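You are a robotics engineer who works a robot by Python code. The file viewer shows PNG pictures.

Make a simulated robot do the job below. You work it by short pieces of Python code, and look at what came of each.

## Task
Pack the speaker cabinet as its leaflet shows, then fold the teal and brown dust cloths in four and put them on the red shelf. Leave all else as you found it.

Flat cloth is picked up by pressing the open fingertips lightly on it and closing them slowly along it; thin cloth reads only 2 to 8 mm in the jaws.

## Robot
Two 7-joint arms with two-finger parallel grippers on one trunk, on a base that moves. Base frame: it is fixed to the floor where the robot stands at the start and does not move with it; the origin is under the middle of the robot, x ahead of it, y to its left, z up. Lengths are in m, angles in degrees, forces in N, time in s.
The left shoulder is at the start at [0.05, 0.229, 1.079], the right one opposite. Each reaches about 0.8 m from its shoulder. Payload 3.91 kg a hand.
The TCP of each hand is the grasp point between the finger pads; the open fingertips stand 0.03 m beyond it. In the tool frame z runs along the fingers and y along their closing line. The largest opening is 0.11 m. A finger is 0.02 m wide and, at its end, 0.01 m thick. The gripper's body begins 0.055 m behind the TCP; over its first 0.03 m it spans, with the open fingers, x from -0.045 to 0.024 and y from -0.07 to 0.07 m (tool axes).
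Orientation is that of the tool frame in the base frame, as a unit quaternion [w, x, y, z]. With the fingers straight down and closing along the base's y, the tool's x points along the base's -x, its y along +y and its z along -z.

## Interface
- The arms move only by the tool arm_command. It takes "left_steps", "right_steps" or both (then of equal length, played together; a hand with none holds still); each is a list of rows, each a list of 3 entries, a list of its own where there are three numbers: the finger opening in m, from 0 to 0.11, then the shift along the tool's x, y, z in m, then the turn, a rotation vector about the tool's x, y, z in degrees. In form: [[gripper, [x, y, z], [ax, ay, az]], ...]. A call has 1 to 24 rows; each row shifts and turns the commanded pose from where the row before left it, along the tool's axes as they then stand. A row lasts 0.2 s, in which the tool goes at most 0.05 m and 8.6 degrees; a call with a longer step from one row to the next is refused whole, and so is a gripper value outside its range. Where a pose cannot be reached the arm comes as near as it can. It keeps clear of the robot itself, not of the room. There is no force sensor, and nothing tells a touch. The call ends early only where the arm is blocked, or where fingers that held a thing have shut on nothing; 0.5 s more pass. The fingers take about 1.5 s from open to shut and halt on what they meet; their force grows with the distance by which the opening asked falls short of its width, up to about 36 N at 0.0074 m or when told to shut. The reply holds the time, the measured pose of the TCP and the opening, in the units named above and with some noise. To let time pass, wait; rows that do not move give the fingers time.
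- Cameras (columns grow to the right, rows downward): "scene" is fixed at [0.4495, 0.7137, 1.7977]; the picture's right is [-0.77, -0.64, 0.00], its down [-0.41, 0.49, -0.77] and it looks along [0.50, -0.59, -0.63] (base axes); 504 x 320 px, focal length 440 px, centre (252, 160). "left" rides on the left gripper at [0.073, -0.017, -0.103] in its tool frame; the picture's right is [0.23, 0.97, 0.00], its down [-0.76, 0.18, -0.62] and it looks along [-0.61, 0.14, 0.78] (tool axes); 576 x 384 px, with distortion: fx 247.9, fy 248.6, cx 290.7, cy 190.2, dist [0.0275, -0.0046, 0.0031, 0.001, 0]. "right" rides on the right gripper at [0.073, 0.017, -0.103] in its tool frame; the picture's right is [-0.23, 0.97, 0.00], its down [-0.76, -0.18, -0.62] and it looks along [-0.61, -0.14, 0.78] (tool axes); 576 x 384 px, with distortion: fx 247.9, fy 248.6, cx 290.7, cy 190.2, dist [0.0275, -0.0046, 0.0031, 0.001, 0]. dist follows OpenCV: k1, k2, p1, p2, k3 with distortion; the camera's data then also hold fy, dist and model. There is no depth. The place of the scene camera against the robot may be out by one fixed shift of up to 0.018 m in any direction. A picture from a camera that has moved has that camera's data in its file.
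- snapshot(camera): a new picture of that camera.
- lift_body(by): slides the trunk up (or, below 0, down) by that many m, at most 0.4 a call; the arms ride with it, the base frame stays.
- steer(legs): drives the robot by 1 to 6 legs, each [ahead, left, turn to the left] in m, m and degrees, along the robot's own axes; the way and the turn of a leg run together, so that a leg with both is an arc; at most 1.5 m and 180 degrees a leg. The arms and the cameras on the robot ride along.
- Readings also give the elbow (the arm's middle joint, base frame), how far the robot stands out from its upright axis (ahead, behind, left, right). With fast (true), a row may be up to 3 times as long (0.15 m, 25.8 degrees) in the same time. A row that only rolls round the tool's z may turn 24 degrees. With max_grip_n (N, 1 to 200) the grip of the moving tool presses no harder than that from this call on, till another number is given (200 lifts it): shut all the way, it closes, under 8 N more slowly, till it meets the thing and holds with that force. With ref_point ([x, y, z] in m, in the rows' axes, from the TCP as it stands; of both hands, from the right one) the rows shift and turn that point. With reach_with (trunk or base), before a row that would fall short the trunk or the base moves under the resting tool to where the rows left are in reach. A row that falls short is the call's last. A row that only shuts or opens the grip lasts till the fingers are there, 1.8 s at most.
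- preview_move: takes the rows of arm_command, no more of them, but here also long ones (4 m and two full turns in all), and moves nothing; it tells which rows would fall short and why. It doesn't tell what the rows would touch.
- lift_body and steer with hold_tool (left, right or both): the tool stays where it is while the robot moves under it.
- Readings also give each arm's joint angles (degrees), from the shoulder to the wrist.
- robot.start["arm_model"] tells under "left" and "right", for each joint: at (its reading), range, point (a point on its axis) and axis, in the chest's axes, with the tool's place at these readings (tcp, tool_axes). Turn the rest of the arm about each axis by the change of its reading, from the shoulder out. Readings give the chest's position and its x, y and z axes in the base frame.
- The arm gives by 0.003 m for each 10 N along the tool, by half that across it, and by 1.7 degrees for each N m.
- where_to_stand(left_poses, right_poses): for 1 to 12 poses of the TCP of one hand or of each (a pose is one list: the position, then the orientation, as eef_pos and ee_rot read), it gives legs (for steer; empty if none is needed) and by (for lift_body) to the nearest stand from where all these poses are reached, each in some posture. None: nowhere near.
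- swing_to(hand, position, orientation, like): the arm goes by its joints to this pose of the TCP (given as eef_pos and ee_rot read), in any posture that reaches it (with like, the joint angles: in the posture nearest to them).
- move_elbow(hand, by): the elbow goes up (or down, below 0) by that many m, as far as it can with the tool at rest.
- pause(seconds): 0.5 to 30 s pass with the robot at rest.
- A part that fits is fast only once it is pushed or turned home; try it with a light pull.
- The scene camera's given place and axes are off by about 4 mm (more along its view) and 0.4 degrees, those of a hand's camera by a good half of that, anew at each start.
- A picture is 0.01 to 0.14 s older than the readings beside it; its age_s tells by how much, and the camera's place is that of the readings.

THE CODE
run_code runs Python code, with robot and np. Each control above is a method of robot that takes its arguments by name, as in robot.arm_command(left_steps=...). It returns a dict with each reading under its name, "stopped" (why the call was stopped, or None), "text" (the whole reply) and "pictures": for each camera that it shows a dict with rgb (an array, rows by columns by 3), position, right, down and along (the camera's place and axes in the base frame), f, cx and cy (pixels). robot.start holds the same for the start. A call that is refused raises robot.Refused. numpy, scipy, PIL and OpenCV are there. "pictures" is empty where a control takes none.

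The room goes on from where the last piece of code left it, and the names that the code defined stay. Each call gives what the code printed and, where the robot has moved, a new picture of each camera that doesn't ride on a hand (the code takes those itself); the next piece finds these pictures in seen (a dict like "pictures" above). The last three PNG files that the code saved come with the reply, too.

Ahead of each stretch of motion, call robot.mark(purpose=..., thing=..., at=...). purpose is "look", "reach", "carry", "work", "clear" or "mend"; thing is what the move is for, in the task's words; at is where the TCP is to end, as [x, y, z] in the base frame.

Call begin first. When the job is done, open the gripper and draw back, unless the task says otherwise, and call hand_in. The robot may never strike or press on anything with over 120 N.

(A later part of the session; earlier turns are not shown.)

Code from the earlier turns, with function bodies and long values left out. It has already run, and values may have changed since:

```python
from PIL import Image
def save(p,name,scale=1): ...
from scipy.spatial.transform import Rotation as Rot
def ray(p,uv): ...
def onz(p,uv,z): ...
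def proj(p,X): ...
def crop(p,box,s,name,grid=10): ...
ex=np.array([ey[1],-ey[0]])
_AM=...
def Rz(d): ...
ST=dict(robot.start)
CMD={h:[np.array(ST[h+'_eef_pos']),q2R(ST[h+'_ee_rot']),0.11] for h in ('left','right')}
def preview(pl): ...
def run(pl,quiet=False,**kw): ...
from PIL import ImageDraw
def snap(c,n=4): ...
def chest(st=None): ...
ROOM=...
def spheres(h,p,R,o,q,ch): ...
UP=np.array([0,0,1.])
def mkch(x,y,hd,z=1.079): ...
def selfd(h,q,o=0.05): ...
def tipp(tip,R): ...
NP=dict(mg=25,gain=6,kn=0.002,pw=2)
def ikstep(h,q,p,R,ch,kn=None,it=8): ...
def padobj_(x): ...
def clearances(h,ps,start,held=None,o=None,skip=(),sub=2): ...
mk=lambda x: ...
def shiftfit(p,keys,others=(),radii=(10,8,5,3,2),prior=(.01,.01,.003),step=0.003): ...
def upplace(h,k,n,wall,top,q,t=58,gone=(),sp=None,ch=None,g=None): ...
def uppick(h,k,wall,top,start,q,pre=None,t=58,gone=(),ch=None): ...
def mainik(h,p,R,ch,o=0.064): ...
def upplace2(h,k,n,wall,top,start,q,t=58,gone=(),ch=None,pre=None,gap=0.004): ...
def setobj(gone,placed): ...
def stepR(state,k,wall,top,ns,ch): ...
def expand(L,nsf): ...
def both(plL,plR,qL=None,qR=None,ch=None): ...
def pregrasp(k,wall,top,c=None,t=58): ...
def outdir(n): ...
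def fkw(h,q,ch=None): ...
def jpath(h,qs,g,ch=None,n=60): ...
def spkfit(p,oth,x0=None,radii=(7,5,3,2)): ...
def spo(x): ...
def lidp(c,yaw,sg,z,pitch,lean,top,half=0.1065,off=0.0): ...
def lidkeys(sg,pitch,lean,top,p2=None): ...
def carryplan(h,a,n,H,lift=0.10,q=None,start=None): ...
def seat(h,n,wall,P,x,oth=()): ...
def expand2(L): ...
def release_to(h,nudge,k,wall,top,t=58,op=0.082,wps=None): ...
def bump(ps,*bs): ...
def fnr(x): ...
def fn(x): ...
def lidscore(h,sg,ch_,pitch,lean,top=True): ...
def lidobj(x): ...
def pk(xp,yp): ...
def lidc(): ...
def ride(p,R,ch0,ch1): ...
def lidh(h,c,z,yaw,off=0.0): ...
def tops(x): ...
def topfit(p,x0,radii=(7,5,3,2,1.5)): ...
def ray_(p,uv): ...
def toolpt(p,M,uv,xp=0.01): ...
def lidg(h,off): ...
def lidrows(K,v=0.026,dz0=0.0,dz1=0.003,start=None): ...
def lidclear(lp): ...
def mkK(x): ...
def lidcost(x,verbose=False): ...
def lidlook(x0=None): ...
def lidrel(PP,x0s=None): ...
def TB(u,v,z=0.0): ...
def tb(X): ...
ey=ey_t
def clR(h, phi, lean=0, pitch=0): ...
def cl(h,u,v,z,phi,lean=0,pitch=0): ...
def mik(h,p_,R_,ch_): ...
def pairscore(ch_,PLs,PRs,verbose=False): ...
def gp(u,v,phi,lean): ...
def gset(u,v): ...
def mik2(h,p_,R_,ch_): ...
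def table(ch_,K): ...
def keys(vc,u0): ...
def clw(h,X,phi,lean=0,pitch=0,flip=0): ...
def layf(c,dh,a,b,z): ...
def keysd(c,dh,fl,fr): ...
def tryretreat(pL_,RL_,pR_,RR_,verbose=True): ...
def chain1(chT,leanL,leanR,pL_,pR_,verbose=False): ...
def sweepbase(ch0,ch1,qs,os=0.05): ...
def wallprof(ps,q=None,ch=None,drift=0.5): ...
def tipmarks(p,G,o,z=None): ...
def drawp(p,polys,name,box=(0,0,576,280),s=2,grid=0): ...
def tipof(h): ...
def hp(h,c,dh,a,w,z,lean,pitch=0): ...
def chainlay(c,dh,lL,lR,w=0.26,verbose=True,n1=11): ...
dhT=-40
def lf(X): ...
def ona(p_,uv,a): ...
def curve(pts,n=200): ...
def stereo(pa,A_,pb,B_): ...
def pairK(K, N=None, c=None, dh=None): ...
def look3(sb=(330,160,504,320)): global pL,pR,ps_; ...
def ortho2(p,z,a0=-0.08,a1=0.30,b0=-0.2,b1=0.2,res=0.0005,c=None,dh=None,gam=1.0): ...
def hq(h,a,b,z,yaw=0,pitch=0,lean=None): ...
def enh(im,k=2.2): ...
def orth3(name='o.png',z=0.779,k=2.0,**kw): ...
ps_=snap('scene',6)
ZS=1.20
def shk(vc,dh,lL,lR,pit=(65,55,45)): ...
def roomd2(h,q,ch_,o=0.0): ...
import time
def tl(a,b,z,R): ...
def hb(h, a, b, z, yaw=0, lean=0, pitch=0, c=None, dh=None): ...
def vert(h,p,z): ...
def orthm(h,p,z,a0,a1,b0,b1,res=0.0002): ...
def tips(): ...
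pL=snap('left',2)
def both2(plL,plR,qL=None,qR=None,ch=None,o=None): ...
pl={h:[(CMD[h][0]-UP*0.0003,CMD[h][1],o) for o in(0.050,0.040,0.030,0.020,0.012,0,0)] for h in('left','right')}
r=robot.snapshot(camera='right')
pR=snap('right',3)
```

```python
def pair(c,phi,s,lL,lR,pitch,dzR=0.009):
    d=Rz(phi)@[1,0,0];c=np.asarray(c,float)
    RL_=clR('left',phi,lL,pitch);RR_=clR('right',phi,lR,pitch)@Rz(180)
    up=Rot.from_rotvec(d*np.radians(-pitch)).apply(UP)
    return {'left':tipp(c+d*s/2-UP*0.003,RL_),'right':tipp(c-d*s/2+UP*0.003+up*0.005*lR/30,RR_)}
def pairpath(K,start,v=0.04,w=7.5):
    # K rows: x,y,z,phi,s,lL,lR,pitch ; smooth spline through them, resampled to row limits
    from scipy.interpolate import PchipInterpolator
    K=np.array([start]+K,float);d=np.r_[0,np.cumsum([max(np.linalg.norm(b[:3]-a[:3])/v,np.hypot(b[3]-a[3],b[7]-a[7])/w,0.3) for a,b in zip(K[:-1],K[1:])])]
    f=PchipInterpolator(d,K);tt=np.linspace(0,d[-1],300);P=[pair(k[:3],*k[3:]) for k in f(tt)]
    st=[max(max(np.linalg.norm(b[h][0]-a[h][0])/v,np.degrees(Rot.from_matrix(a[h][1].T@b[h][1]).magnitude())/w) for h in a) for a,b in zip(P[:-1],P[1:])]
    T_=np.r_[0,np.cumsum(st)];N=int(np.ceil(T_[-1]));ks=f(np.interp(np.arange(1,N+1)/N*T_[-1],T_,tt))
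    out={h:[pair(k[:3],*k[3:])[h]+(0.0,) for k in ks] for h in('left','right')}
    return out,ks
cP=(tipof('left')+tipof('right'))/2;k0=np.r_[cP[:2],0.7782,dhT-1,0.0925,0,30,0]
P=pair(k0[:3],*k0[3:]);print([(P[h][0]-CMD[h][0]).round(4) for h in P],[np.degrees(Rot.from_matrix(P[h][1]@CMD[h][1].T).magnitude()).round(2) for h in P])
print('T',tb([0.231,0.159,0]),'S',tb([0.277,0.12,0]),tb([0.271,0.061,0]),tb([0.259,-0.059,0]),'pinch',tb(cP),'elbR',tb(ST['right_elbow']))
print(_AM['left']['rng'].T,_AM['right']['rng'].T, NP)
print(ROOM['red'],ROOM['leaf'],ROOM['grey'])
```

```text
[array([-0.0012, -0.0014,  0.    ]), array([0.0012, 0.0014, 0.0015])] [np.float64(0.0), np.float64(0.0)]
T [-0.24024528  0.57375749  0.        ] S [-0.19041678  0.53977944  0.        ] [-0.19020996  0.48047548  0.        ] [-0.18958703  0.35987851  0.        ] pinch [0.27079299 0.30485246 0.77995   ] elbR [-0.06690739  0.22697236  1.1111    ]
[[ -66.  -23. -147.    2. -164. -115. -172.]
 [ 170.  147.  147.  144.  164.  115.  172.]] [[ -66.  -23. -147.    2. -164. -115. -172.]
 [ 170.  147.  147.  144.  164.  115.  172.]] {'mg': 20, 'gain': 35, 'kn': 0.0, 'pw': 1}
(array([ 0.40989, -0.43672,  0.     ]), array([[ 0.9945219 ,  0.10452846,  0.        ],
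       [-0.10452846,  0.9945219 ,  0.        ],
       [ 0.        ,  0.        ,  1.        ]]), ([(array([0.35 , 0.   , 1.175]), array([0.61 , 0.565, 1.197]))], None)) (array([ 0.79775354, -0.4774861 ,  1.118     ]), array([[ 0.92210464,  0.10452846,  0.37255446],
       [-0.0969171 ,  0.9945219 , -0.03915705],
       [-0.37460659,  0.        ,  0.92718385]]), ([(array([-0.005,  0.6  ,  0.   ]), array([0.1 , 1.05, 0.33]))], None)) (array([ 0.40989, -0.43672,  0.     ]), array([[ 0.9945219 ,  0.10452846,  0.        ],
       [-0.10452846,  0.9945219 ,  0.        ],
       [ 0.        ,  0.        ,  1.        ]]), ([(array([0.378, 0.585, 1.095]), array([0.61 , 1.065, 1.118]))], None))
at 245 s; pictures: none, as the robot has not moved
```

```python
def shelfK(vc,dh,s,lL,lR,pit=(65,65,58,50,45)):
    c=TB(0.47,vc)[:2];f=lambda a,z,pt:np.r_[layf(c,dh,a,0,z),dh+90,s,lL,lR,pt]
    return dict(pre=f(-0.13,ZS+0.165,pit[0]),over=f(0.085,ZS+0.150,pit[0]),hang=f(0.098,ZS+0.122,pit[1]),m1=f(0.045,ZS+0.098,pit[2]),m2=f(-0.03,ZS+0.045,pit[3]),end=f(-0.075,ZS+0.014,pit[4]))
def ridek(k,ch0_,ch1_):
    p,R=ride(k[:3],np.eye(3),ch0_,ch1_);k=k.copy();k[:3]=p;k[3]+=np.degrees(np.arctan2(R[1,0],R[0,0]));return k
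def evalpair(pl,qs,ch_,drift=0.0):
    o={};Qs={}
    for h in pl:
        q=np.array(qs[h],float);Q=[];E=[]
        for p_,R_,g_ in pl[h]:
            if h=='right': q=q+np.array([-0.6,0,1,0,0,0,0])*drift
            q,e_=ikstep(h,q,p_,R_,ch_);Q.append(q);E.append(e_)
        Q=np.array(Q);lo,hi=_AM[h]['rng'].T;m=np.minimum(Q-lo,hi-Q);Qs[h]=Q
        rd=[roomd2(h,q,ch_) for q in Q]
        o[h]=dict(e=round(max(E),3),m=int(m.min()),j=int(m.min(0).argmin()+1),at=int(m.min(1).argmin()),room=round(float(min(rd)),3),rat=int(np.argmin(rd)),self=round(float(min(selfd(h,q,0) for q in Q)),3))
    ds=[]
    for a,b,qa,qb in zip(pl['left'],pl['right'],Qs['left'],Qs['right']):
        X,r,_=spheres('left',a[0],a[1],0.01,qa,ch_);Y,s_,_=spheres('right',b[0],b[1],0.01,qb,ch_);ds.append((np.linalg.norm(X[:,None]-Y[None],axis=2)-r[:,None]-s_).min())
    o['apart']=round(float(min(ds)),3);o['aat']=int(np.argmin(ds))
    return o,Qs
def chainS(stand,vc,dh,lL,lR,k0,zc=1.27,s=0.094,qs=None,ch0_=None,pre_a=-0.13,verbose=True,mid=None):
    ch0_=ch0_ or chest();chS=mkch(*stand,zc);K=shelfK(vc,dh,s,lL,lR)
    K['pre'][:3]=layf(TB(0.47,vc)[:2],dh,pre_a,0,ZS+0.165)
    kc=ridek(K['pre'],chS,ch0_);qs=qs or {h:ST[h+'_joint angles'] for h in('left','right')}
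    k1=k0.copy();k1[2]+=0.05;k1[:2]+=(kc[:2]-k0[:2])*0.1
    k2=k0+(kc-k0)*np.array([0.6,0.6,0.42,0.35,1,0.4,0.4,0.12])
    A_,ksA=pairpath([k1,k2,kc],k0);oA,QA=evalpair(A_,qs,ch0_)
    B_,ksB=pairpath([K[n] for n in('over','hang','m1','m2','end')],K['pre']);oB,QB=evalpair(B_,{h:QA[h][-1] for h in QA},chS)
    if verbose:
        print(stand,vc,dh,lL,lR,'carry uv',tb(kc[:3]).round(2),len(ksA),len(ksB));print('  A',oA);print('  B',oB);print('   ',[QA[h][-1].round().astype(int).tolist() for h in QA],[QB[h][-1].round().astype(int).tolist() for h in QB])
    return A_,B_,oA,oB,QA,QB,K,kc,chS
for stand,dh in(((0.277,0.12,-20),-14),((0.277,0.12,-26),-20),((0.271,0.061,-16),-14),((0.271,0.061,-10),-6),((0.265,0.0,-6),-6)):
    chainS(stand,0.415,dh,0,30,k0)
```

```text
(0.277, 0.12, -20) 0.415 -14 0 30 carry uv [0.19 0.25 1.2 ] 18 12
  A {'left': {'e': np.float64(0.0), 'm': 1, 'j': 7, 'at': 16, 'room': 0.014, 'rat': 8, 'self': 0.124}, 'right': {'e': np.float64(0.0), 'm': 16, 'j': 2, 'at': 0, 'room': 0.018, 'rat': 17, 'self': 0.094}, 'apart': 0.035, 'aat': 0}
  B {'left': {'e': np.float64(0.0), 'm': 8, 'j': 7, 'at': 0, 'room': 0.043, 'rat': 6, 'self': 0.122}, 'right': {'e': np.float64(0.0), 'm': 33, 'j': 2, 'at': 5, 'room': 0.015, 'rat': 0, 'self': 0.12}, 'apart': 0.04, 'aat': 11}
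    [[110, 24, -76, 109, -132, 101, 170], [122, 41, -95, 109, -106, 42, -28]] [[87, 22, -69, 97, -135, 98, 159], [110, 34, -102, 95, -91, 38, -41]]
(0.277, 0.12, -26) 0.415 -20 0 30 carry uv [0.23 0.31 1.2 ] 18 12
  A {'left': {'e': np.float64(0.0), 'm': 1, 'j': 7, 'at': 17, 'room': -0.007, 'rat': 9, 'self': 0.126}, 'right': {'e': np.float64(0.0), 'm': 15, 'j': 2, 'at': 0, 'room': 0.042, 'rat': 17, 'self': 0.092}, 'apart': 0.035, 'aat': 0}
  B {'left': {'e': np.float64(0.0), 'm': 7, 'j': 7, 'at': 0, 'room': 0.035, 'rat': 6, 'self': 0.146}, 'right': {'e': np.float64(0.0), 'm': 24, 'j': 2, 'at': 5, 'room': 0.041, 'rat': 0, 'self': 0.1}, 'apart': 0.04, 'aat': 11}
    [[119, 39, -85, 117, -124, 92, 170], [123, 30, -94, 106, -113, 45, -17]] [[93, 36, -76, 105, -127, 91, 160], [111, 23, -102, 91, -97, 38, -30]]
(0.271, 0.061, -16) 0.415 -14 0 30 carry uv [0.2  0.27 1.2 ] 17 12
  A {'left': {'e': np.float64(0.0), 'm': 1, 'j': 7, 'at': 15, 'room': 0.01, 'rat': 8, 'self': 0.125}, 'right': {'e': np.float64(0.0), 'm': 16, 'j': 2, 'at': 0, 'room': 0.03, 'rat': 16, 'self': 0.093}, 'apart': 0.035, 'aat': 0}
  B {'left': {'e': np.float64(0.0), 'm': 7, 'j': 7, 'at': 0, 'room': 0.043, 'rat': 6, 'self': 0.13}, 'right': {'e': np.float64(0.0), 'm': 36, 'j': 2, 'at': 5, 'room': -0.017, 'rat': 0, 'self': 0.122}, 'apart': 0.04, 'aat': 11}
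    [[117, 32, -83, 114, -125, 92, 171], [125, 37, -96, 112, -113, 47, -16]] [[91, 29, -74, 102, -129, 92, 159], [114, 31, -105, 99, -99, 39, -26]]
(0.271, 0.061, -10) 0.415 -6 0 30 carry uv [0.15 0.21 1.2 ] 18 12
  A {'left': {'e': np.float64(0.0), 'm': 2, 'j': 7, 'at': 17, 'room': 0.037, 'rat': 4, 'self': 0.122}, 'right': {'e': np.float64(0.0), 'm': 16, 'j': 2, 'at': 0, 'room': 0.01, 'rat': 17, 'self': 0.095}, 'apart': 0.036, 'aat': 0}
  B {'left': {'e': np.float64(0.0), 'm': 8, 'j': 7, 'at': 0, 'room': 0.057, 'rat': 6, 'self': 0.106}, 'right': {'e': np.float64(0.0), 'm': 38, 'j': 4, 'at': 0, 'room': -0.043, 'rat': 0, 'self': 0.141}, 'apart': 0.04, 'aat': 11}
    [[108, 15, -73, 105, -135, 105, 169], [125, 50, -96, 114, -102, 42, -33]] [[87, 14, -69, 93, -137, 99, 161], [112, 43, -104, 100, -89, 38, -44]]
(0.265, 0.0, -6) 0.415 -6 0 30 carry uv [0.17 0.24 1.2 ] 17 12
  A {'left': {'e': np.float64(0.0), 'm': 3, 'j': 7, 'at': 15, 'room': 0.027, 'rat': 7, 'self': 0.124}, 'right': {'e': np.float64(0.0), 'm': 16, 'j': 2, 'at': 0, 'room': 0.019, 'rat': 16, 'self': 0.094}, 'apart': 0.036, 'aat': 0}
  B {'left': {'e': np.float64(0.0), 'm': 10, 'j': 7, 'at': 0, 'room': 0.057, 'rat': 6, 'self': 0.114}, 'right': {'e': np.float64(0.0), 'm': 35, 'j': 4, 'at': 0, 'room': -0.072, 'rat': 0, 'self': 0.139}, 'apart': 0.04, 'aat': 11}
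    [[108, 23, -74, 110, -132, 99, 167], [127, 45, -97, 116, -110, 46, -19]] [[87, 19, -69, 97, -134, 96, 157], [115, 40, -106, 103, -98, 39, -29]]
at 245 s; pictures: none, as the robot has not moved
```

```python
def chainX(x_,vc,k0,s=0.094,qs=None,ch0_=None,zc=1.27,verbose=False,drift=0.3):
    sv,hd,dh,lL,lR,p0,p1,p2,pre_a,f1,f2,f3,f4=x_
    ch0_=ch0_ or chest();st_=TB(-0.192,sv)[:2];chS=mkch(st_[0],st_[1],hd,zc);c=TB(0.47,vc)[:2]
    f=lambda a,z,pt:np.r_[layf(c,dh,a,0,z),dh+90,s,lL,lR,pt]
    K=dict(pre=f(pre_a,ZS+0.16,p0),over=f(0.07,ZS+0.150,p1),hang=f(0.095,ZS+0.122,p1),m1=f(0.045,ZS+0.098,p1*0.7+p2*0.3),m2=f(-0.03,ZS+0.045,p1*0.2+p2*0.8),end=f(-0.075,ZS+0.014,p2))
    kc=ridek(K['pre'],chS,ch0_);qs=qs or {h:ST[h+'_joint angles'] for h in('left','right')}
    k1=k0.copy();k1[2]+=0.04;k1[:2]+=(kc[:2]-k0[:2])*0.08
    k2=k0+(kc-k0)*np.array([f1,f1,0.40,f2,1,f2,f2,f3]);k2[:2]+=f4*ex[:2]
    A_,ksA=pairpath([k1,k2,kc],k0);oA,QA=evalpair(A_,qs,ch0_,drift)
    B_,ksB=pairpath([K[n] for n in('over','hang','m1','m2','end')],K['pre']);oB,QB=evalpair(B_,{h:QA[h][-1] for h in QA},chS,drift)
    sc=[]
    for o,first in((oA,1),(oB,0)):
        for h in('left','right'): sc+=[o[h]['m']/15,o[h]['room']/0.04,o[h]['self']/0.04,2-o[h]['e']*300]
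        sc.append(o['apart']/0.033)
    sc=np.array(sc);S_=-np.log(np.exp(-6*sc).sum())/6
    if verbose:
        print(np.round(x_,3).tolist(),'stand',st_.round(3),'carry uv',tb(kc[:3]).round(2),len(ksA),len(ksB),'score',round(S_,2));print('  A',oA);print('  B',oB);print('   ',[QA[h][-1].round().astype(int).tolist() for h in QA],[QB[h][-1].round().astype(int).tolist() for h in QB])
    return S_,A_,B_,K,kc,chS,QA,QB,ksA
print(ex,ey)
t_=time.time();x0=np.array([0.55,-24,-20,10,22,52,58,45,-0.15,0.9,0.35,0.15,-0.03]);chainX(x0,0.415,k0,verbose=True);print(time.time()-t_)
```

```text
[ 0.99450994 -0.10464212] [0.10452846 0.9945219 ]
[0.55, -24.0, -20.0, 10.0, 22.0, 52.0, 58.0, 45.0, -0.15, 0.9, 0.35, 0.15, -0.03] stand [0.276 0.13 ] carry uv [0.2  0.29 1.2 ] 16 12 score 0.21
  A {'left': {'e': np.float64(0.0), 'm': 7, 'j': 7, 'at': 15, 'room': 0.035, 'rat': 8, 'self': 0.126}, 'right': {'e': np.float64(0.0), 'm': 15, 'j': 2, 'at': 0, 'room': 0.051, 'rat': 15, 'self': 0.093}, 'apart': 0.036, 'aat': 0}
  B {'left': {'e': np.float64(0.0), 'm': 8, 'j': 7, 'at': 11, 'room': 0.012, 'rat': 6, 'self': 0.135}, 'right': {'e': np.float64(0.0), 'm': 23, 'j': 2, 'at': 6, 'room': 0.06, 'rat': 11, 'self': 0.098}, 'apart': 0.043, 'aat': 5}
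    [[132, 40, -96, 111, -100, 74, 164], [125, 28, -90, 102, -98, 61, -21]] [[112, 38, -100, 104, -113, 64, 163], [108, 24, -97, 93, -106, 51, -24]]
0.18674707412719727
at 245 s; pictures: none, as the robot has not moved
```

```python
def optX(x0,fun,n=400,seed=0,sig=None,lo=None,hi=None):
    rng=np.random.default_rng(seed);best=(fun(x0),x0.copy());s_=1.0
    for i in range(n):
        x_=np.clip(best[1]+sig*s_*rng.normal(size=len(x0))*(rng.random(len(x0))<0.4),lo,hi);v=fun(x_)
        if v>best[0]: best=(v,x_)
        if i%100==99: s_*=0.7
    return best
sig=np.array([0.03,4,4,5,4,5,4,4,0.03,0.1,0.1,0.1,0.02]);loX=np.array([0.3,-40,-26,-10,15,30,45,35,-0.25,0.3,0.05,0,-0.1]);hiX=np.array([0.585,5,0,25,36,70,72,60,-0.08,1.3,0.8,0.6,0.05])
t_=time.time();bX=optX(x0,lambda x_:chainX(x_,0.415,k0)[0]-0.004*abs(x_[2]+6),300,0,sig,loX,hiX);chainX(bX[1],0.415,k0,verbose=True);print(time.time()-t_)
```

```text
[0.529, -24.057, -26.0, -3.175, 32.938, 31.891, 52.813, 35.594, -0.165, 0.76, 0.05, 0.0, -0.1] stand [0.274 0.109] carry uv [0.21 0.34 1.2 ] 19 12 score 0.78
  A {'left': {'e': np.float64(0.0), 'm': 24, 'j': 7, 'at': 18, 'room': 0.052, 'rat': 4, 'self': 0.127}, 'right': {'e': np.float64(0.0), 'm': 15, 'j': 2, 'at': 0, 'room': 0.055, 'rat': 17, 'self': 0.092}, 'apart': 0.036, 'aat': 0}
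  B {'left': {'e': np.float64(0.0), 'm': 18, 'j': 7, 'at': 11, 'room': 0.042, 'rat': 6, 'self': 0.117}, 'right': {'e': np.float64(0.0), 'm': 21, 'j': 2, 'at': 6, 'room': 0.045, 'rat': 11, 'self': 0.097}, 'apart': 0.039, 'aat': 11}
    [[136, 35, -99, 95, -80, 90, 148], [115, 21, -75, 90, -85, 73, -22]] [[119, 33, -108, 96, -99, 71, 153], [98, 22, -82, 88, -102, 58, -28]]
54.36351776123047
at 245 s; pictures: none, as the robot has not moved
```

```python
def pair(c,phi,s,lL,lR,pitch,yL=0,yR=0):
    d=Rz(phi)@[1,0,0];c=np.asarray(c,float)
    RL_=clR('left',phi+yL,lL,pitch);RR_=clR('right',phi+yR,lR,pitch)@Rz(180)
    up=Rot.from_rotvec(d*np.radians(-pitch)).apply(UP)
    return {'left':tipp(c+d*s/2-UP*0.003,RL_),'right':tipp(c-d*s/2+UP*0.003+up*0.0035*lR/30,RR_)}
k0=np.r_[cP[:2],0.7782,dhT+0.8,0.0925,0,30,0,-1.8,-1.8]
P=pair(k0[:3],*k0[3:]);print([(P[h][0]-CMD[h][0]).round(4) for h in P],[np.degrees(Rot.from_matrix(P[h][1]@CMD[h][1].T).magnitude()).round(2) for h in P])
def chainX(x_,vc,k0,s=0.094,qs=None,ch0_=None,zc=1.27,verbose=False,drift=0.3):
    sv,hd,dh,lL,lR,p0,p1,p2,pre_a,f1,f2,f3,f4,yL,yR,pre_b=x_
    ch0_=ch0_ or chest();st_=TB(-0.192,sv)[:2];chS=mkch(st_[0],st_[1],hd,zc);c=TB(0.47,vc)[:2]
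    f=lambda a,z,pt,b=0:np.r_[layf(c,dh,a,b,z),dh+90,s,lL,lR,pt,yL,yR]
    K=dict(pre=f(pre_a,ZS+0.16,p0,pre_b),over=f(0.07,ZS+0.150,p1),hang=f(0.095,ZS+0.122,p1),m1=f(0.045,ZS+0.098,p1*0.7+p2*0.3),m2=f(-0.03,ZS+0.045,p1*0.2+p2*0.8),end=f(-0.075,ZS+0.014,p2))
    kc=ridek(K['pre'],chS,ch0_);qs=qs or {h:ST[h+'_joint angles'] for h in('left','right')}
    k1=k0.copy();k1[2]+=0.04;k1[:2]+=(kc[:2]-k0[:2])*0.08
    k2=k0+(kc-k0)*np.array([f1,f1,0.40,f2,1,f2,f2,f3,f2,f2]);k2[:2]+=f4*ex[:2]
    A_,ksA=pairpath([k1,k2,kc],k0);oA,QA=evalpair(A_,qs,ch0_,drift)
    B_,ksB=pairpath([K[n] for n in('over','hang','m1','m2','end')],K['pre']);oB,QB=evalpair(B_,{h:QA[h][-1] for h in QA},chS,drift)
    sc=[]
    for o,first in((oA,1),(oB,0)):
        for h in('left','right'): sc+=[o[h]['m']/13,o[h]['room']/0.04,o[h]['self']/0.04,2-o[h]['e']*300]
        sc.append(o['apart']/0.033)
    sc=np.array(sc);S_=-np.log(np.exp(-6*sc).sum())/6
    if verbose:
        print(np.round(x_,3).tolist(),'stand',st_.round(3),'carry uv',tb(kc[:3]).round(2),len(ksA),len(ksB),'score',round(S_,2));print('  A',oA);print('  B',oB);print('   ',[QA[h][-1].round().astype(int).tolist() for h in QA],[QB[h][-1].round().astype(int).tolist() for h in QB])
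    return S_,A_,B_,K,kc,chS,QA,QB,ksA
x0=np.array([0.53,-22,-12,-2,32,35,54,42,-0.165,0.76,0.25,0.05,-0.06,-12,-10,0.04])
sig=np.array([0.03,4,2,4,3,5,4,3,0.03,0.1,0.1,0.1,0.02,3,4,0.02]);loX=np.array([0.3,-40,-13,-10,15,25,45,40,-0.25,0.3,0.2,0,-0.08,-14,-14,-0.05]);hiX=np.array([0.585,5,-4,25,36,70,72,60,-0.08,1.3,0.8,0.6,0.05,8,14,0.08])
t_=time.time();bX=optX(x0,lambda x_:chainX(x_,0.415,k0)[0]-0.004*abs(x_[2]+6)-0.002*(abs(x_[13])+abs(x_[14])),350,0,sig,loX,hiX);chainX(bX[1],0.415,k0,verbose=True);print(time.time()-t_)
```

```text
[array([-0.0002, -0.0003,  0.    ]), array([ 0.0002,  0.0003, -0.    ])] [np.float64(0.0), np.float64(0.0)]
[0.524, -26.317, -13.0, -4.81, 29.863, 44.442, 64.138, 40.0, -0.139, 0.597, 0.39, 0.139, -0.07, -11.732, -6.703, 0.04] stand [0.274 0.105] carry uv [0.24 0.35 1.2 ] 16 11 score 0.57
  A {'left': {'e': np.float64(0.0), 'm': 14, 'j': 7, 'at': 15, 'room': 0.049, 'rat': 8, 'self': 0.128}, 'right': {'e': np.float64(0.0), 'm': 15, 'j': 2, 'at': 0, 'room': 0.058, 'rat': 9, 'self': 0.092}, 'apart': 0.035, 'aat': 9}
  B {'left': {'e': np.float64(0.0), 'm': 10, 'j': 7, 'at': 10, 'room': 0.029, 'rat': 5, 'self': 0.15}, 'right': {'e': np.float64(0.0), 'm': 16, 'j': 2, 'at': 5, 'room': 0.039, 'rat': 10, 'self': 0.088}, 'apart': 0.037, 'aat': 10}
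    [[136, 42, -98, 107, -94, 88, 157], [120, 19, -85, 89, -87, 59, -30]] [[114, 36, -100, 103, -110, 80, 162], [103, 21, -91, 85, -94, 49, -38]]
62.04052543640137
at 245 s; pictures: none, as the robot has not moved
```

```python
xT=bX[1].copy();xT[0]-=0.008
S_,A_,B_,KS,kc,chS,QA,QB,ksA=chainX(xT,0.405,k0,verbose=True)
print(ksA[:4].round(3));print(preview(A_)[:300])
robot.mark(purpose='work',thing='teal dust cloth',at=A_['left'][-1][0].tolist())
run({h:A_[h][:2] for h in A_});tips()
look3((300,180,470,300));save(pR,'r.png',2);save(pL,'l.png',2);crop(ps_,(300,180,470,300),6,'a.png',10)
```

```text
[0.516, -26.317, -13.0, -4.81, 29.863, 44.442, 64.138, 40.0, -0.139, 0.597, 0.39, 0.139, -0.07, -11.732, -6.703, 0.04] stand [0.273 0.097] carry uv [0.24 0.35 1.2 ] 16 11 score 0.58
  A {'left': {'e': np.float64(0.0), 'm': 14, 'j': 7, 'at': 15, 'room': 0.049, 'rat': 8, 'self': 0.128}, 'right': {'e': np.float64(0.0), 'm': 15, 'j': 2, 'at': 0, 'room': 0.057, 'rat': 9, 'self': 0.092}, 'apart': 0.035, 'aat': 9}
  B {'left': {'e': np.float64(0.0), 'm': 10, 'j': 7, 'at': 10, 'room': 0.038, 'rat': 5, 'self': 0.149}, 'right': {'e': np.float64(0.0), 'm': 16, 'j': 2, 'at': 5, 'room': 0.03, 'rat': 10, 'self': 0.088}, 'apart': 0.037, 'aat': 10}
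    [[136, 41, -98, 107, -94, 88, 157], [120, 19, -85, 89, -87, 59, -30]] [[113, 36, -100, 103, -110, 80, 162], [103, 21, -91, 85, -94, 49, -38]]
[[  0.709  -0.158   0.817 -39.2     0.092   0.     30.      0.     -1.8
   -1.8  ]
 [  0.696  -0.151   0.852 -35.67    0.093  -0.174  29.995   0.445  -2.16
   -1.978]
 [  0.675  -0.143   0.877 -28.19    0.093  -0.544  29.985   1.451  -2.923
   -2.354]
 [  0.656  -0.137   0.896 -20.575   0.093  -0.92   29.974   2.566  -3.7
   -2.738]]
every row is in reach
  left p [ 0.7328 -0.177   0.879 ] err mm [-1.3  0.9 -0.1] deg [-0.3  0.2 -0.1] open 0.0038 q [92.4, 16.6, -103.8, 58.0, -80.6, 79.5, 47.5] elb [0.691, 0.119, 1.117]
  right p [ 0.6474 -0.1141  0.8839] err mm [ 0.4  0.7 -0.6] deg [-0.5 -0.  -0. ] open 0.0035 q [100.8, -5.2, -113.0, 85.8, -109.6, 65.7, 91.9] elb [0.3501, -0.2211, 1.1589]
  t 246.3 base [0.231, 0.1593, -45.2] chest [0.2302, 0.1578, 1.1088] out [0.69, 0.3, 0.37, 0.3]
left 0.0038 [[0.1919, -0.018, 0.8491], [0.1915, -0.0063, 0.8489]] [0.849, 0.8488]
right 0.0035 [[0.1014, -0.024, 0.8571], [0.1009, -0.0125, 0.8569]] [0.853, 0.8528]
at 246 s; pictures: scene, r.png, l.png, a.png
```

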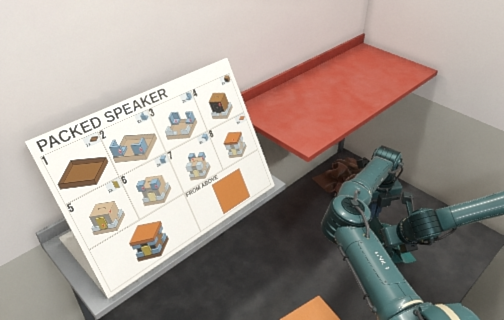

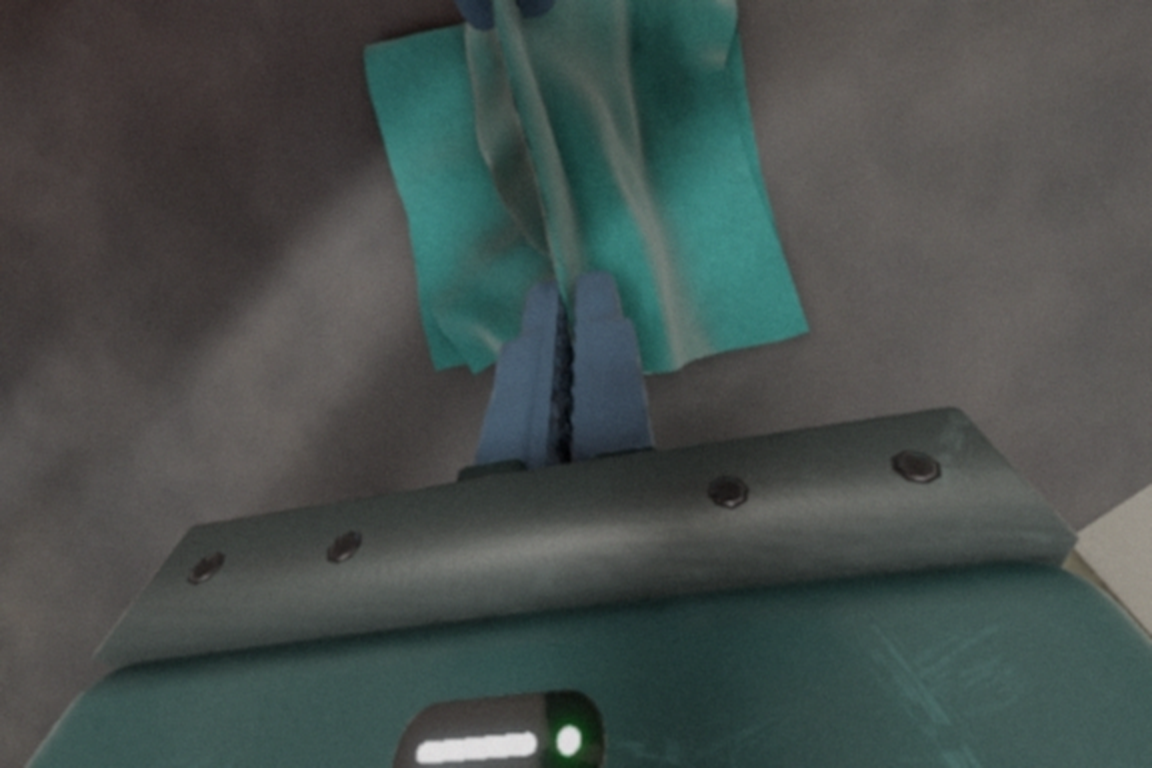

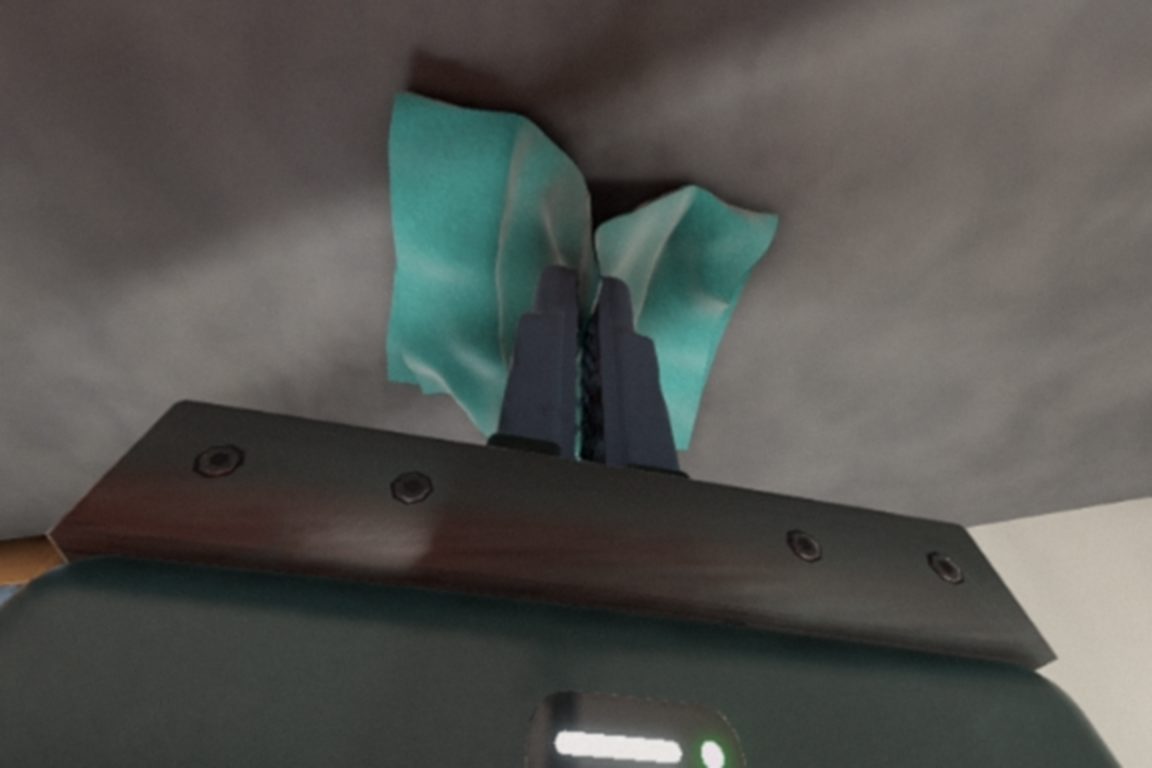

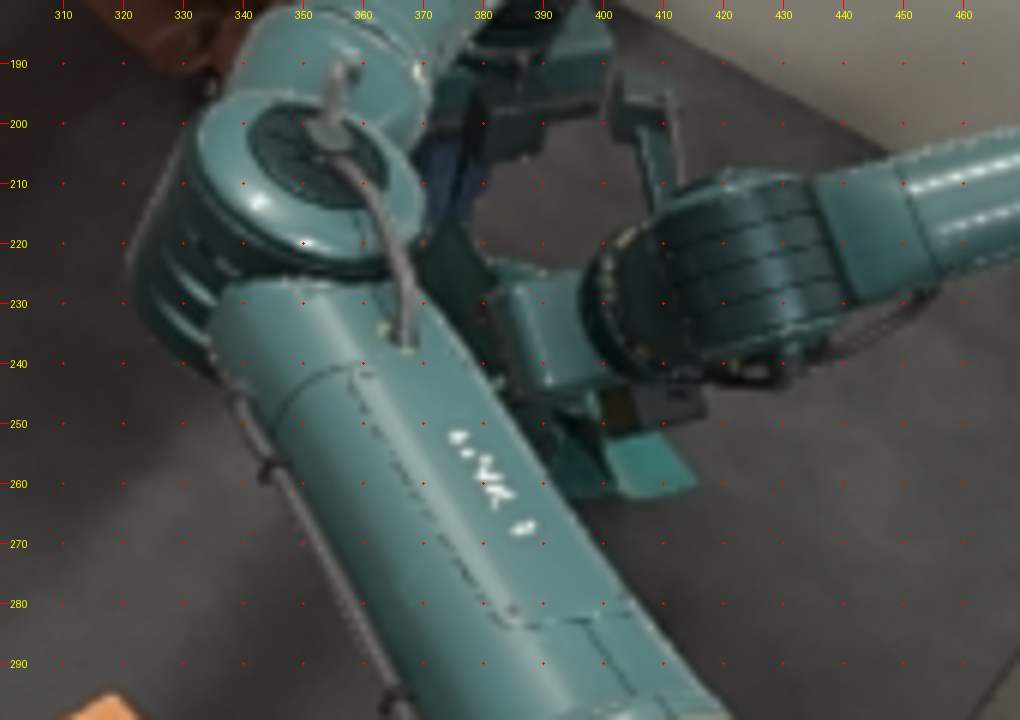

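```python
def elbv(): return round(float(tb(ST['right_elbow'])[1]+0.013),3)
ok=run({h:A_[h][2:11] for h in A_});print('elbow-wall',elbv(),[QA[h][10].round().astype(int).tolist() for h in QA])
rest={h:A_[h][11:] for h in A_};o_,Q_=evalpair(rest,{h:ST[h+'_joint angles'] for h in rest},chest(),0.7);print(o_)
if ok and o_['right']['room']>0.03 and o_['left']['room']>0.03:
    run(rest);print('elbow-wall',elbv())
look3((300,100,504,300));save(pR,'r.png',2);save(pL,'l.png',2);crop(ps_,(300,100,504,300),5,'a.png',10)
```

```text
left p [ 0.6691 -0.0837  1.0936] err mm [-0.2  1.1  0.2] deg [-0.2  0.4 -0.1] open 0.0038 q [120.7, 40.5, -98.7, 104.0, -79.7, 81.8, 129.7] elb [0.712, 0.263, 1.2339]
  right p [ 0.5756 -0.1349  1.0991] err mm [0.7 2.2 0.1] deg [-0.4  0.1 -0.1] open 0.0035 q [122.6, 21.3, -98.7, 106.0, -87.0, 61.2, 14.6] elb [0.214, -0.2828, 1.2671]
  t 248.6 base [0.231, 0.1594, -45.2] chest [0.2301, 0.158, 1.1096] out [0.52, 0.3, 0.48, 0.38]
elbow-wall 0.146 [[121, 40, -99, 104, -80, 82, 130], [119, 22, -95, 106, -89, 64, 14]]
{'left': {'e': np.float64(0.0), 'm': 14, 'j': 7, 'at': 4, 'room': 0.083, 'rat': 0, 'self': 0.169}, 'right': {'e': np.float64(0.0), 'm': 40, 'j': 4, 'at': 0, 'room': 0.063, 'rat': 0, 'self': 0.121}, 'apart': 0.035, 'aat': 0}
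  left p [ 0.6942 -0.0596  1.2181] err mm [-0.   1.4  0.5] deg [-0.2 -0.1  0.1] open 0.0038 q [135.9, 41.5, -98.2, 107.6, -93.7, 88.1, 157.5] elb [0.6851, 0.2959, 1.283]
  right p [ 0.6369 -0.1491  1.2232] err mm [ 0.9  3.4 -0.1] deg [-0.4 -0.1  0.1] open 0.0035 q [122.2, 19.0, -88.4, 89.2, -85.6, 56.5, -29.8] elb [0.2241, -0.2759, 1.2691]
  t 250.2 base [0.231, 0.1594, -45.2] chest [0.2303, 0.158, 1.1089] out [0.53, 0.3, 0.48, 0.36]
elbow-wall 0.154
at 252 s; pictures: scene, r.png, l.png, a.png
```

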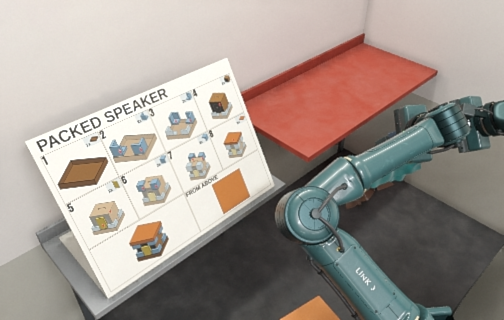

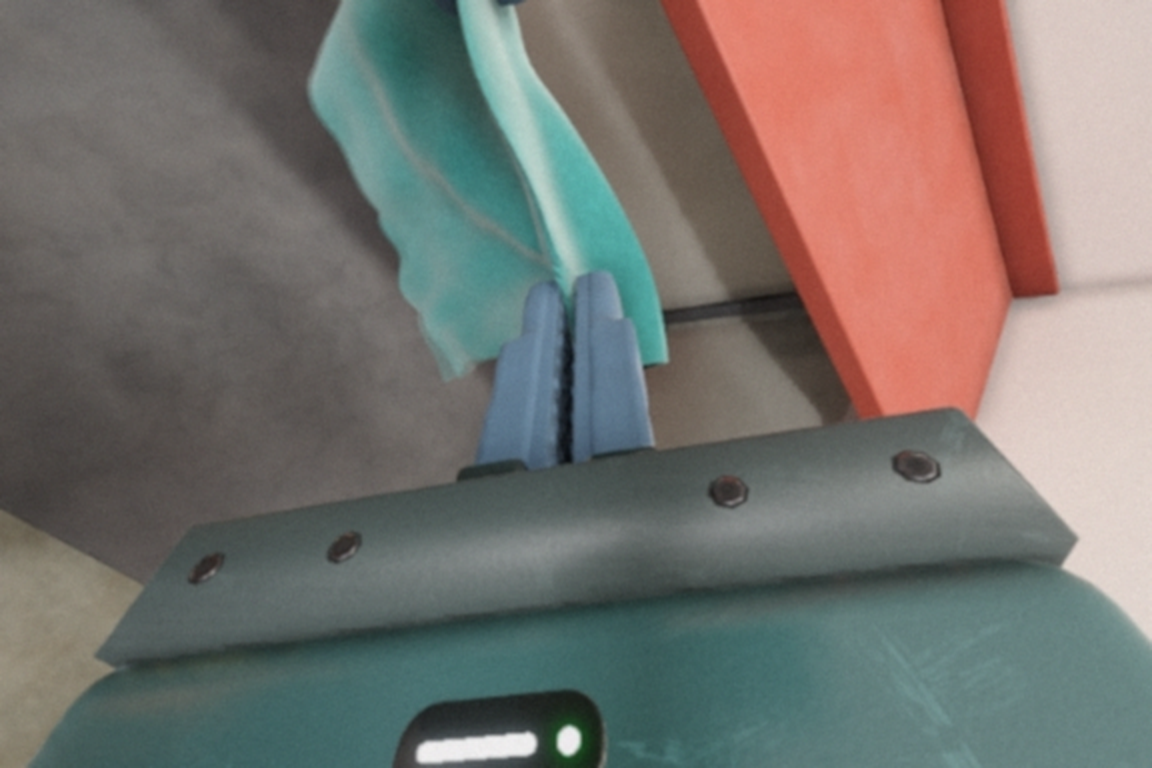

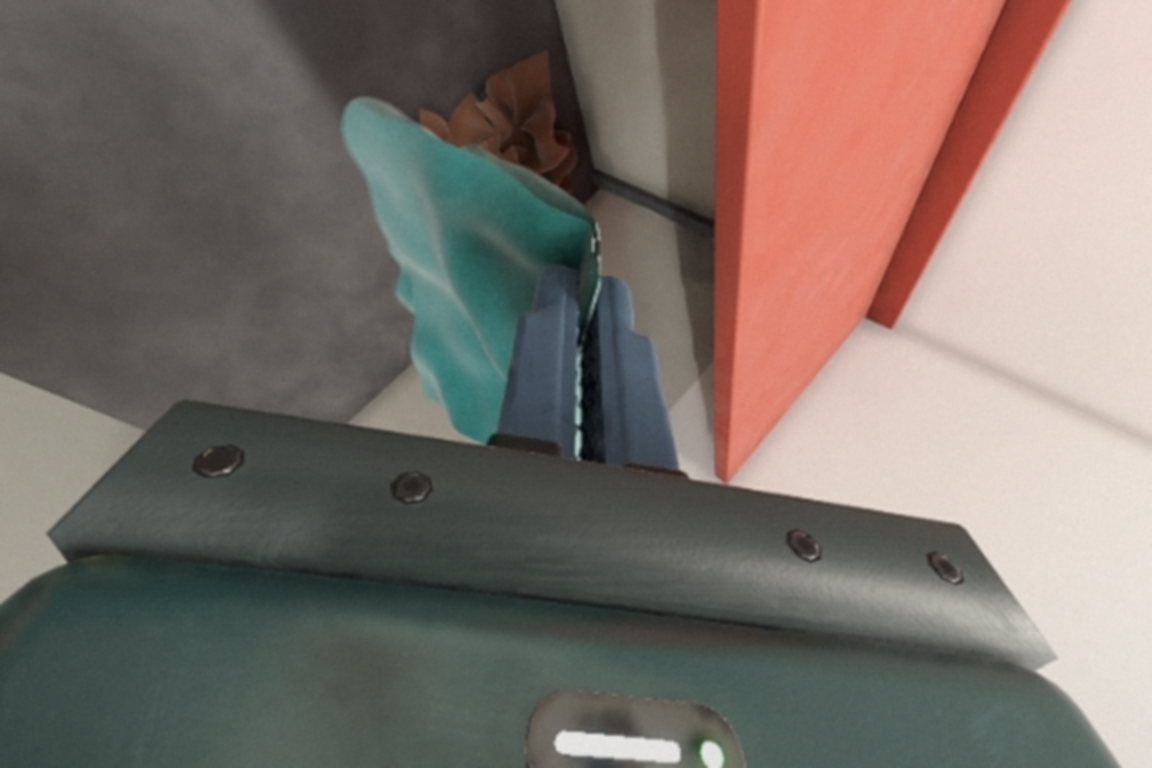

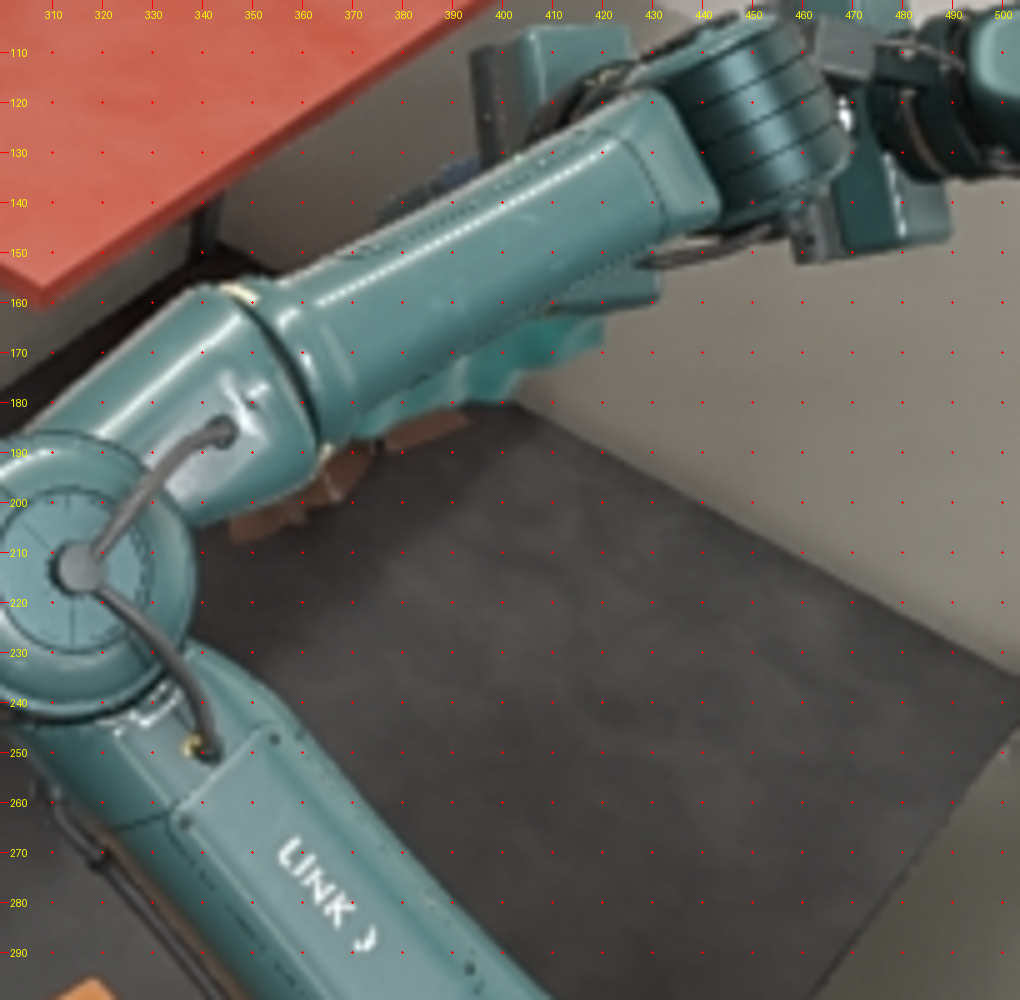

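```python
def rayp(p,uv):
    X=onz(p,uv,p['position'][2]-1.0);d=X-p['position'];return d/np.linalg.norm(d)
def onsph(p,uv,c,r):
    d=rayp(p,uv);o=p['position']-c;b=d@o;D=b*b-(o@o-r*r);return p['position']+d*(-b+np.sqrt(max(D,0)))
kk=ksA[-1];Rk=Rz(kk[3]-90)
tR_=tipof('right');tL_=tipof('left')
for nm,p,uv,c in(('R near',pR,(224,189),tR_),('R far',pR,(333,181),tR_),('L fold corner',pL,(174,55),tL_),('R cam left corner',pR,(155,43),tL_)):
    print(nm,[(Rk.T@(onsph(p,uv,c,r)-c)).round(3) for r in(0.12,0.13)])
def drawshelf(p,name):
    im=Image.fromarray(p['rgb']).resize((p['rgb'].shape[1]*2,p['rgb'].shape[0]*2),Image.BICUBIC);d=ImageDraw.Draw(im)
    for u,z in((0.35,ZS),(0.35,1.175),(0.59,ZS)):
        P=np.array([TB(u,v,z) for v in np.linspace(0,0.565,40)]);m=((P-p['position'])@p['along'])/np.linalg.norm(P-p['position'],axis=1)>0.55
        for q in proj(p,P[m]): d.ellipse([2*q[0]-1,2*q[1]-1,2*q[0]+3,2*q[1]+3],fill=(0,0,255))
    im.save(name)
drawshelf(pL,'l.png');drawshelf(pR,'r.png');drawshelf(ps_,'s.png');print(ZS)
```

```text
R near [array([-0.001, -0.019, -0.118]), array([ 0.003, -0.021, -0.128])]
R far [array([ 0.092, -0.045, -0.062]), array([ 0.1  , -0.048, -0.069])]
L fold corner [array([-0.009,  0.025, -0.117]), array([-0.004,  0.022, -0.128])]
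R cam left corner [array([-0.014,  0.026, -0.116]), array([-0.011,  0.03 , -0.126])]
1.2
at 252 s; pictures: l.png, r.png, s.png
```

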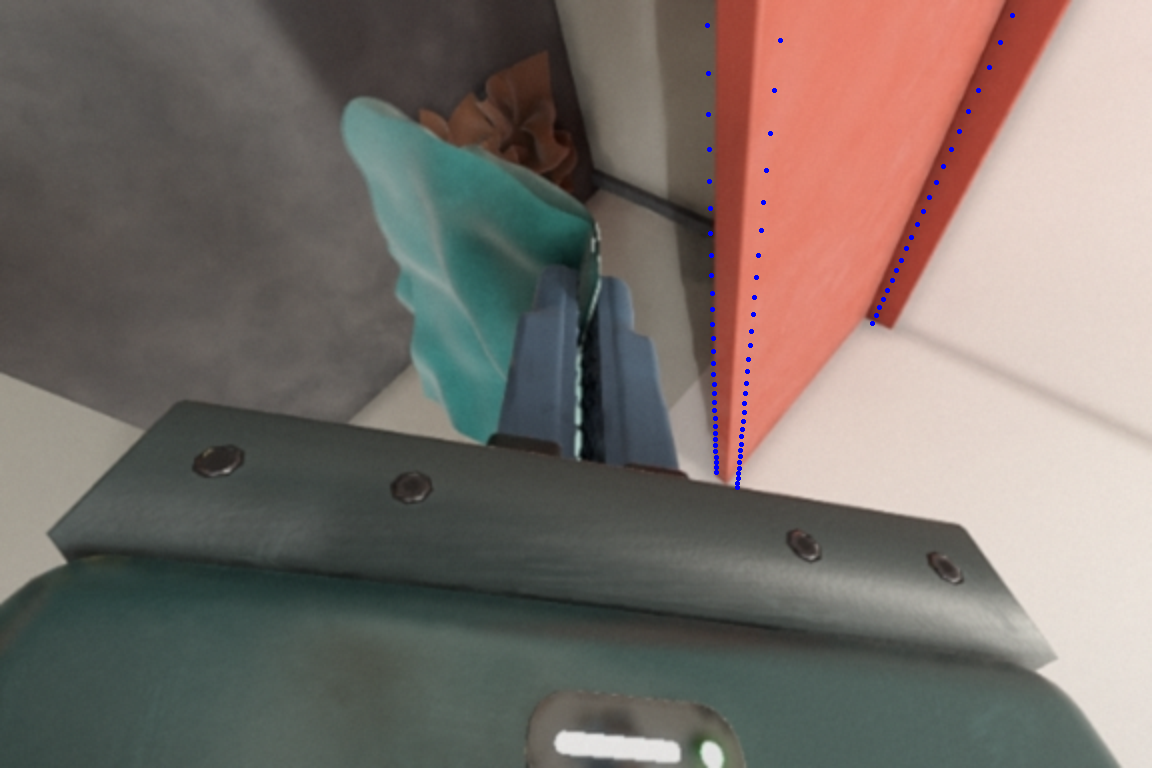

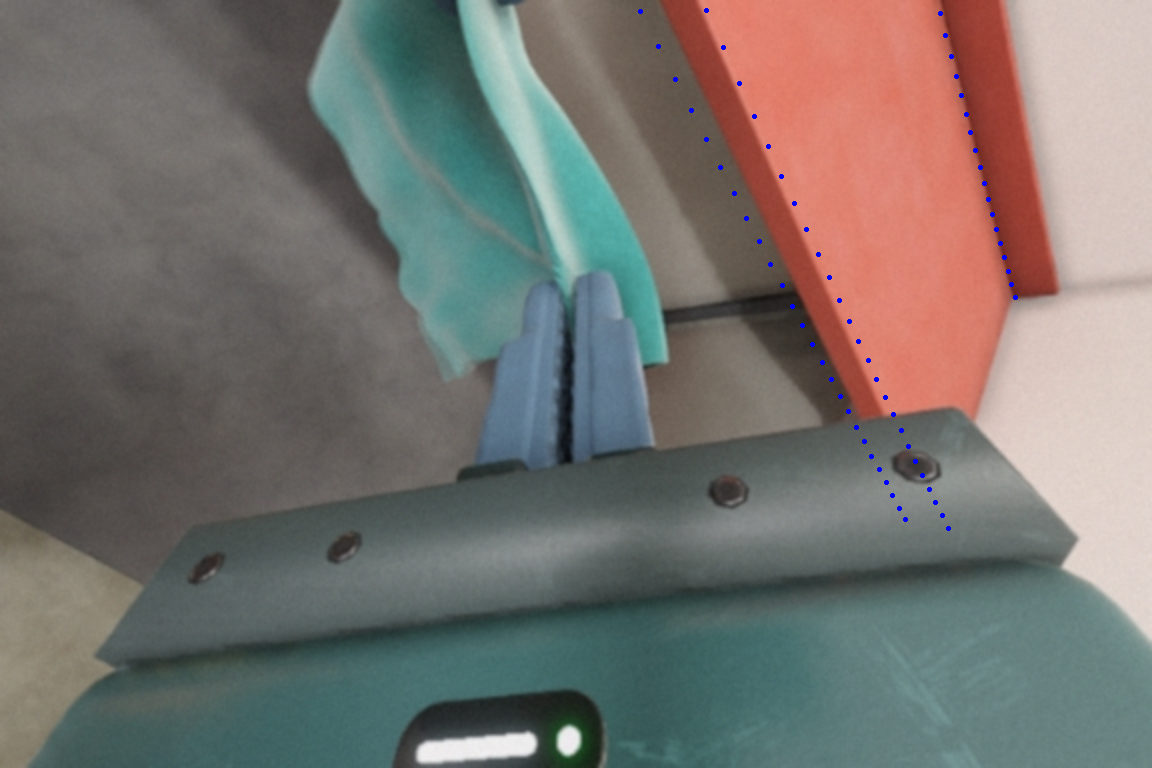

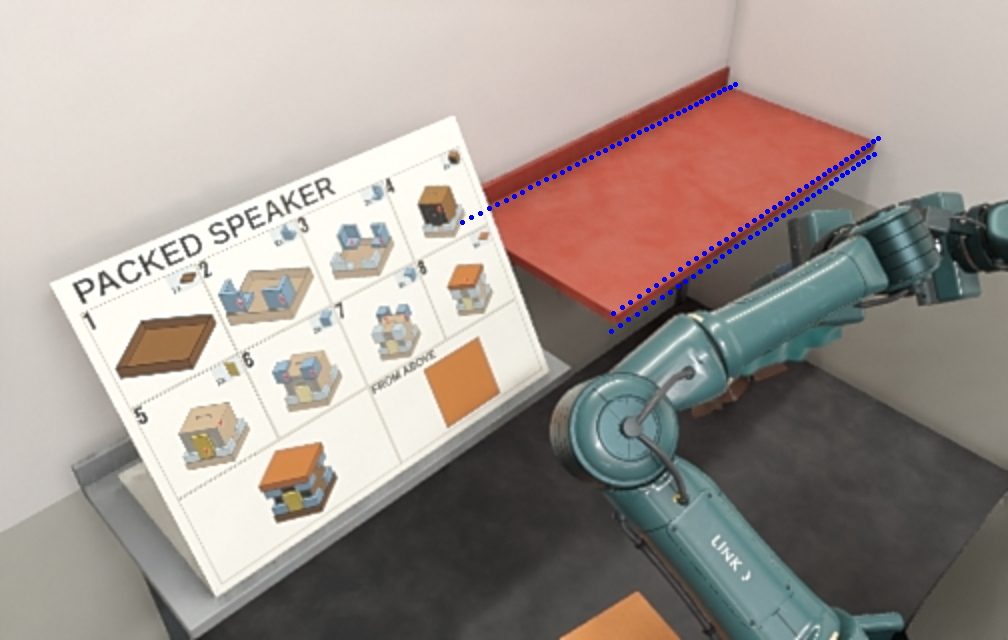

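```python
from scipy.optimize import least_squares
def lineres(x_,obs):
    out=[]
    for p,uv in obs:
        d=ray(p,np.array(uv,float));n=np.cross(d,np.r_[ey,0]);n/=np.linalg.norm(n);out.append(n@(TB(x_[0],0.3,x_[1])-p['position']))
    return np.array(out)
top=[(pL,(378,1)),(pL,(370,120)),(pL,(364.5,235)),(pR,(350,1)),(pR,(395,107)),(pR,(441,207))];sc_=[(ps_,(308,157)),(ps_,(372,114)),(ps_,(437,71))]
back=[(pL,(502,1)),(pL,(433,158)),(pR,(470.5,1)),(pR,(506,149))];scb=[(ps_,(364,44)),(ps_,(248,102))]
for nm,o in(('front',top+sc_),('back',back+scb)):
    r_=least_squares(lineres,[0.35,1.2],args=(o,));print(nm,r_.x.round(4),(r_.fun*1e3).round(1))
for nm,o in(('front',top),('back',back)):
    for z in(1.19,1.195,1.2):
        print(nm,z,[round(float(tb(onz(p,np.array(uv,float),z))[0]),3) for p,uv in o+(sc_ if nm=='front' else scb)])
crop(pL,(340,0,400,250),5,'l.png',10);crop(pR,(320,0,460,215),5,'r.png',10)
```

```text
front [0.3516 1.193 ] [ 1.9  2.7  2.9 -4.6 -1.9 -0.1  0.4 -0.7 -0.7]
back [0.5948 1.1952] [ 2.7  4.  -5.6 -1.6  1.2 -0.6]
front 1.19 [0.353, 0.351, 0.351, 0.366, 0.36, 0.357, 0.353, 0.355, 0.355]
front 1.195 [0.345, 0.344, 0.344, 0.357, 0.352, 0.349, 0.35, 0.351, 0.351]
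front 1.2 [0.338, 0.336, 0.336, 0.349, 0.344, 0.341, 0.346, 0.347, 0.347]
back 1.19 [0.605, 0.599, 0.635, 0.619, 0.599, 0.602]
back 1.195 [0.583, 0.578, 0.617, 0.601, 0.593, 0.596]
back 1.2 [0.562, 0.557, 0.598, 0.584, 0.587, 0.59]
at 252 s; pictures: l.png, r.png
```

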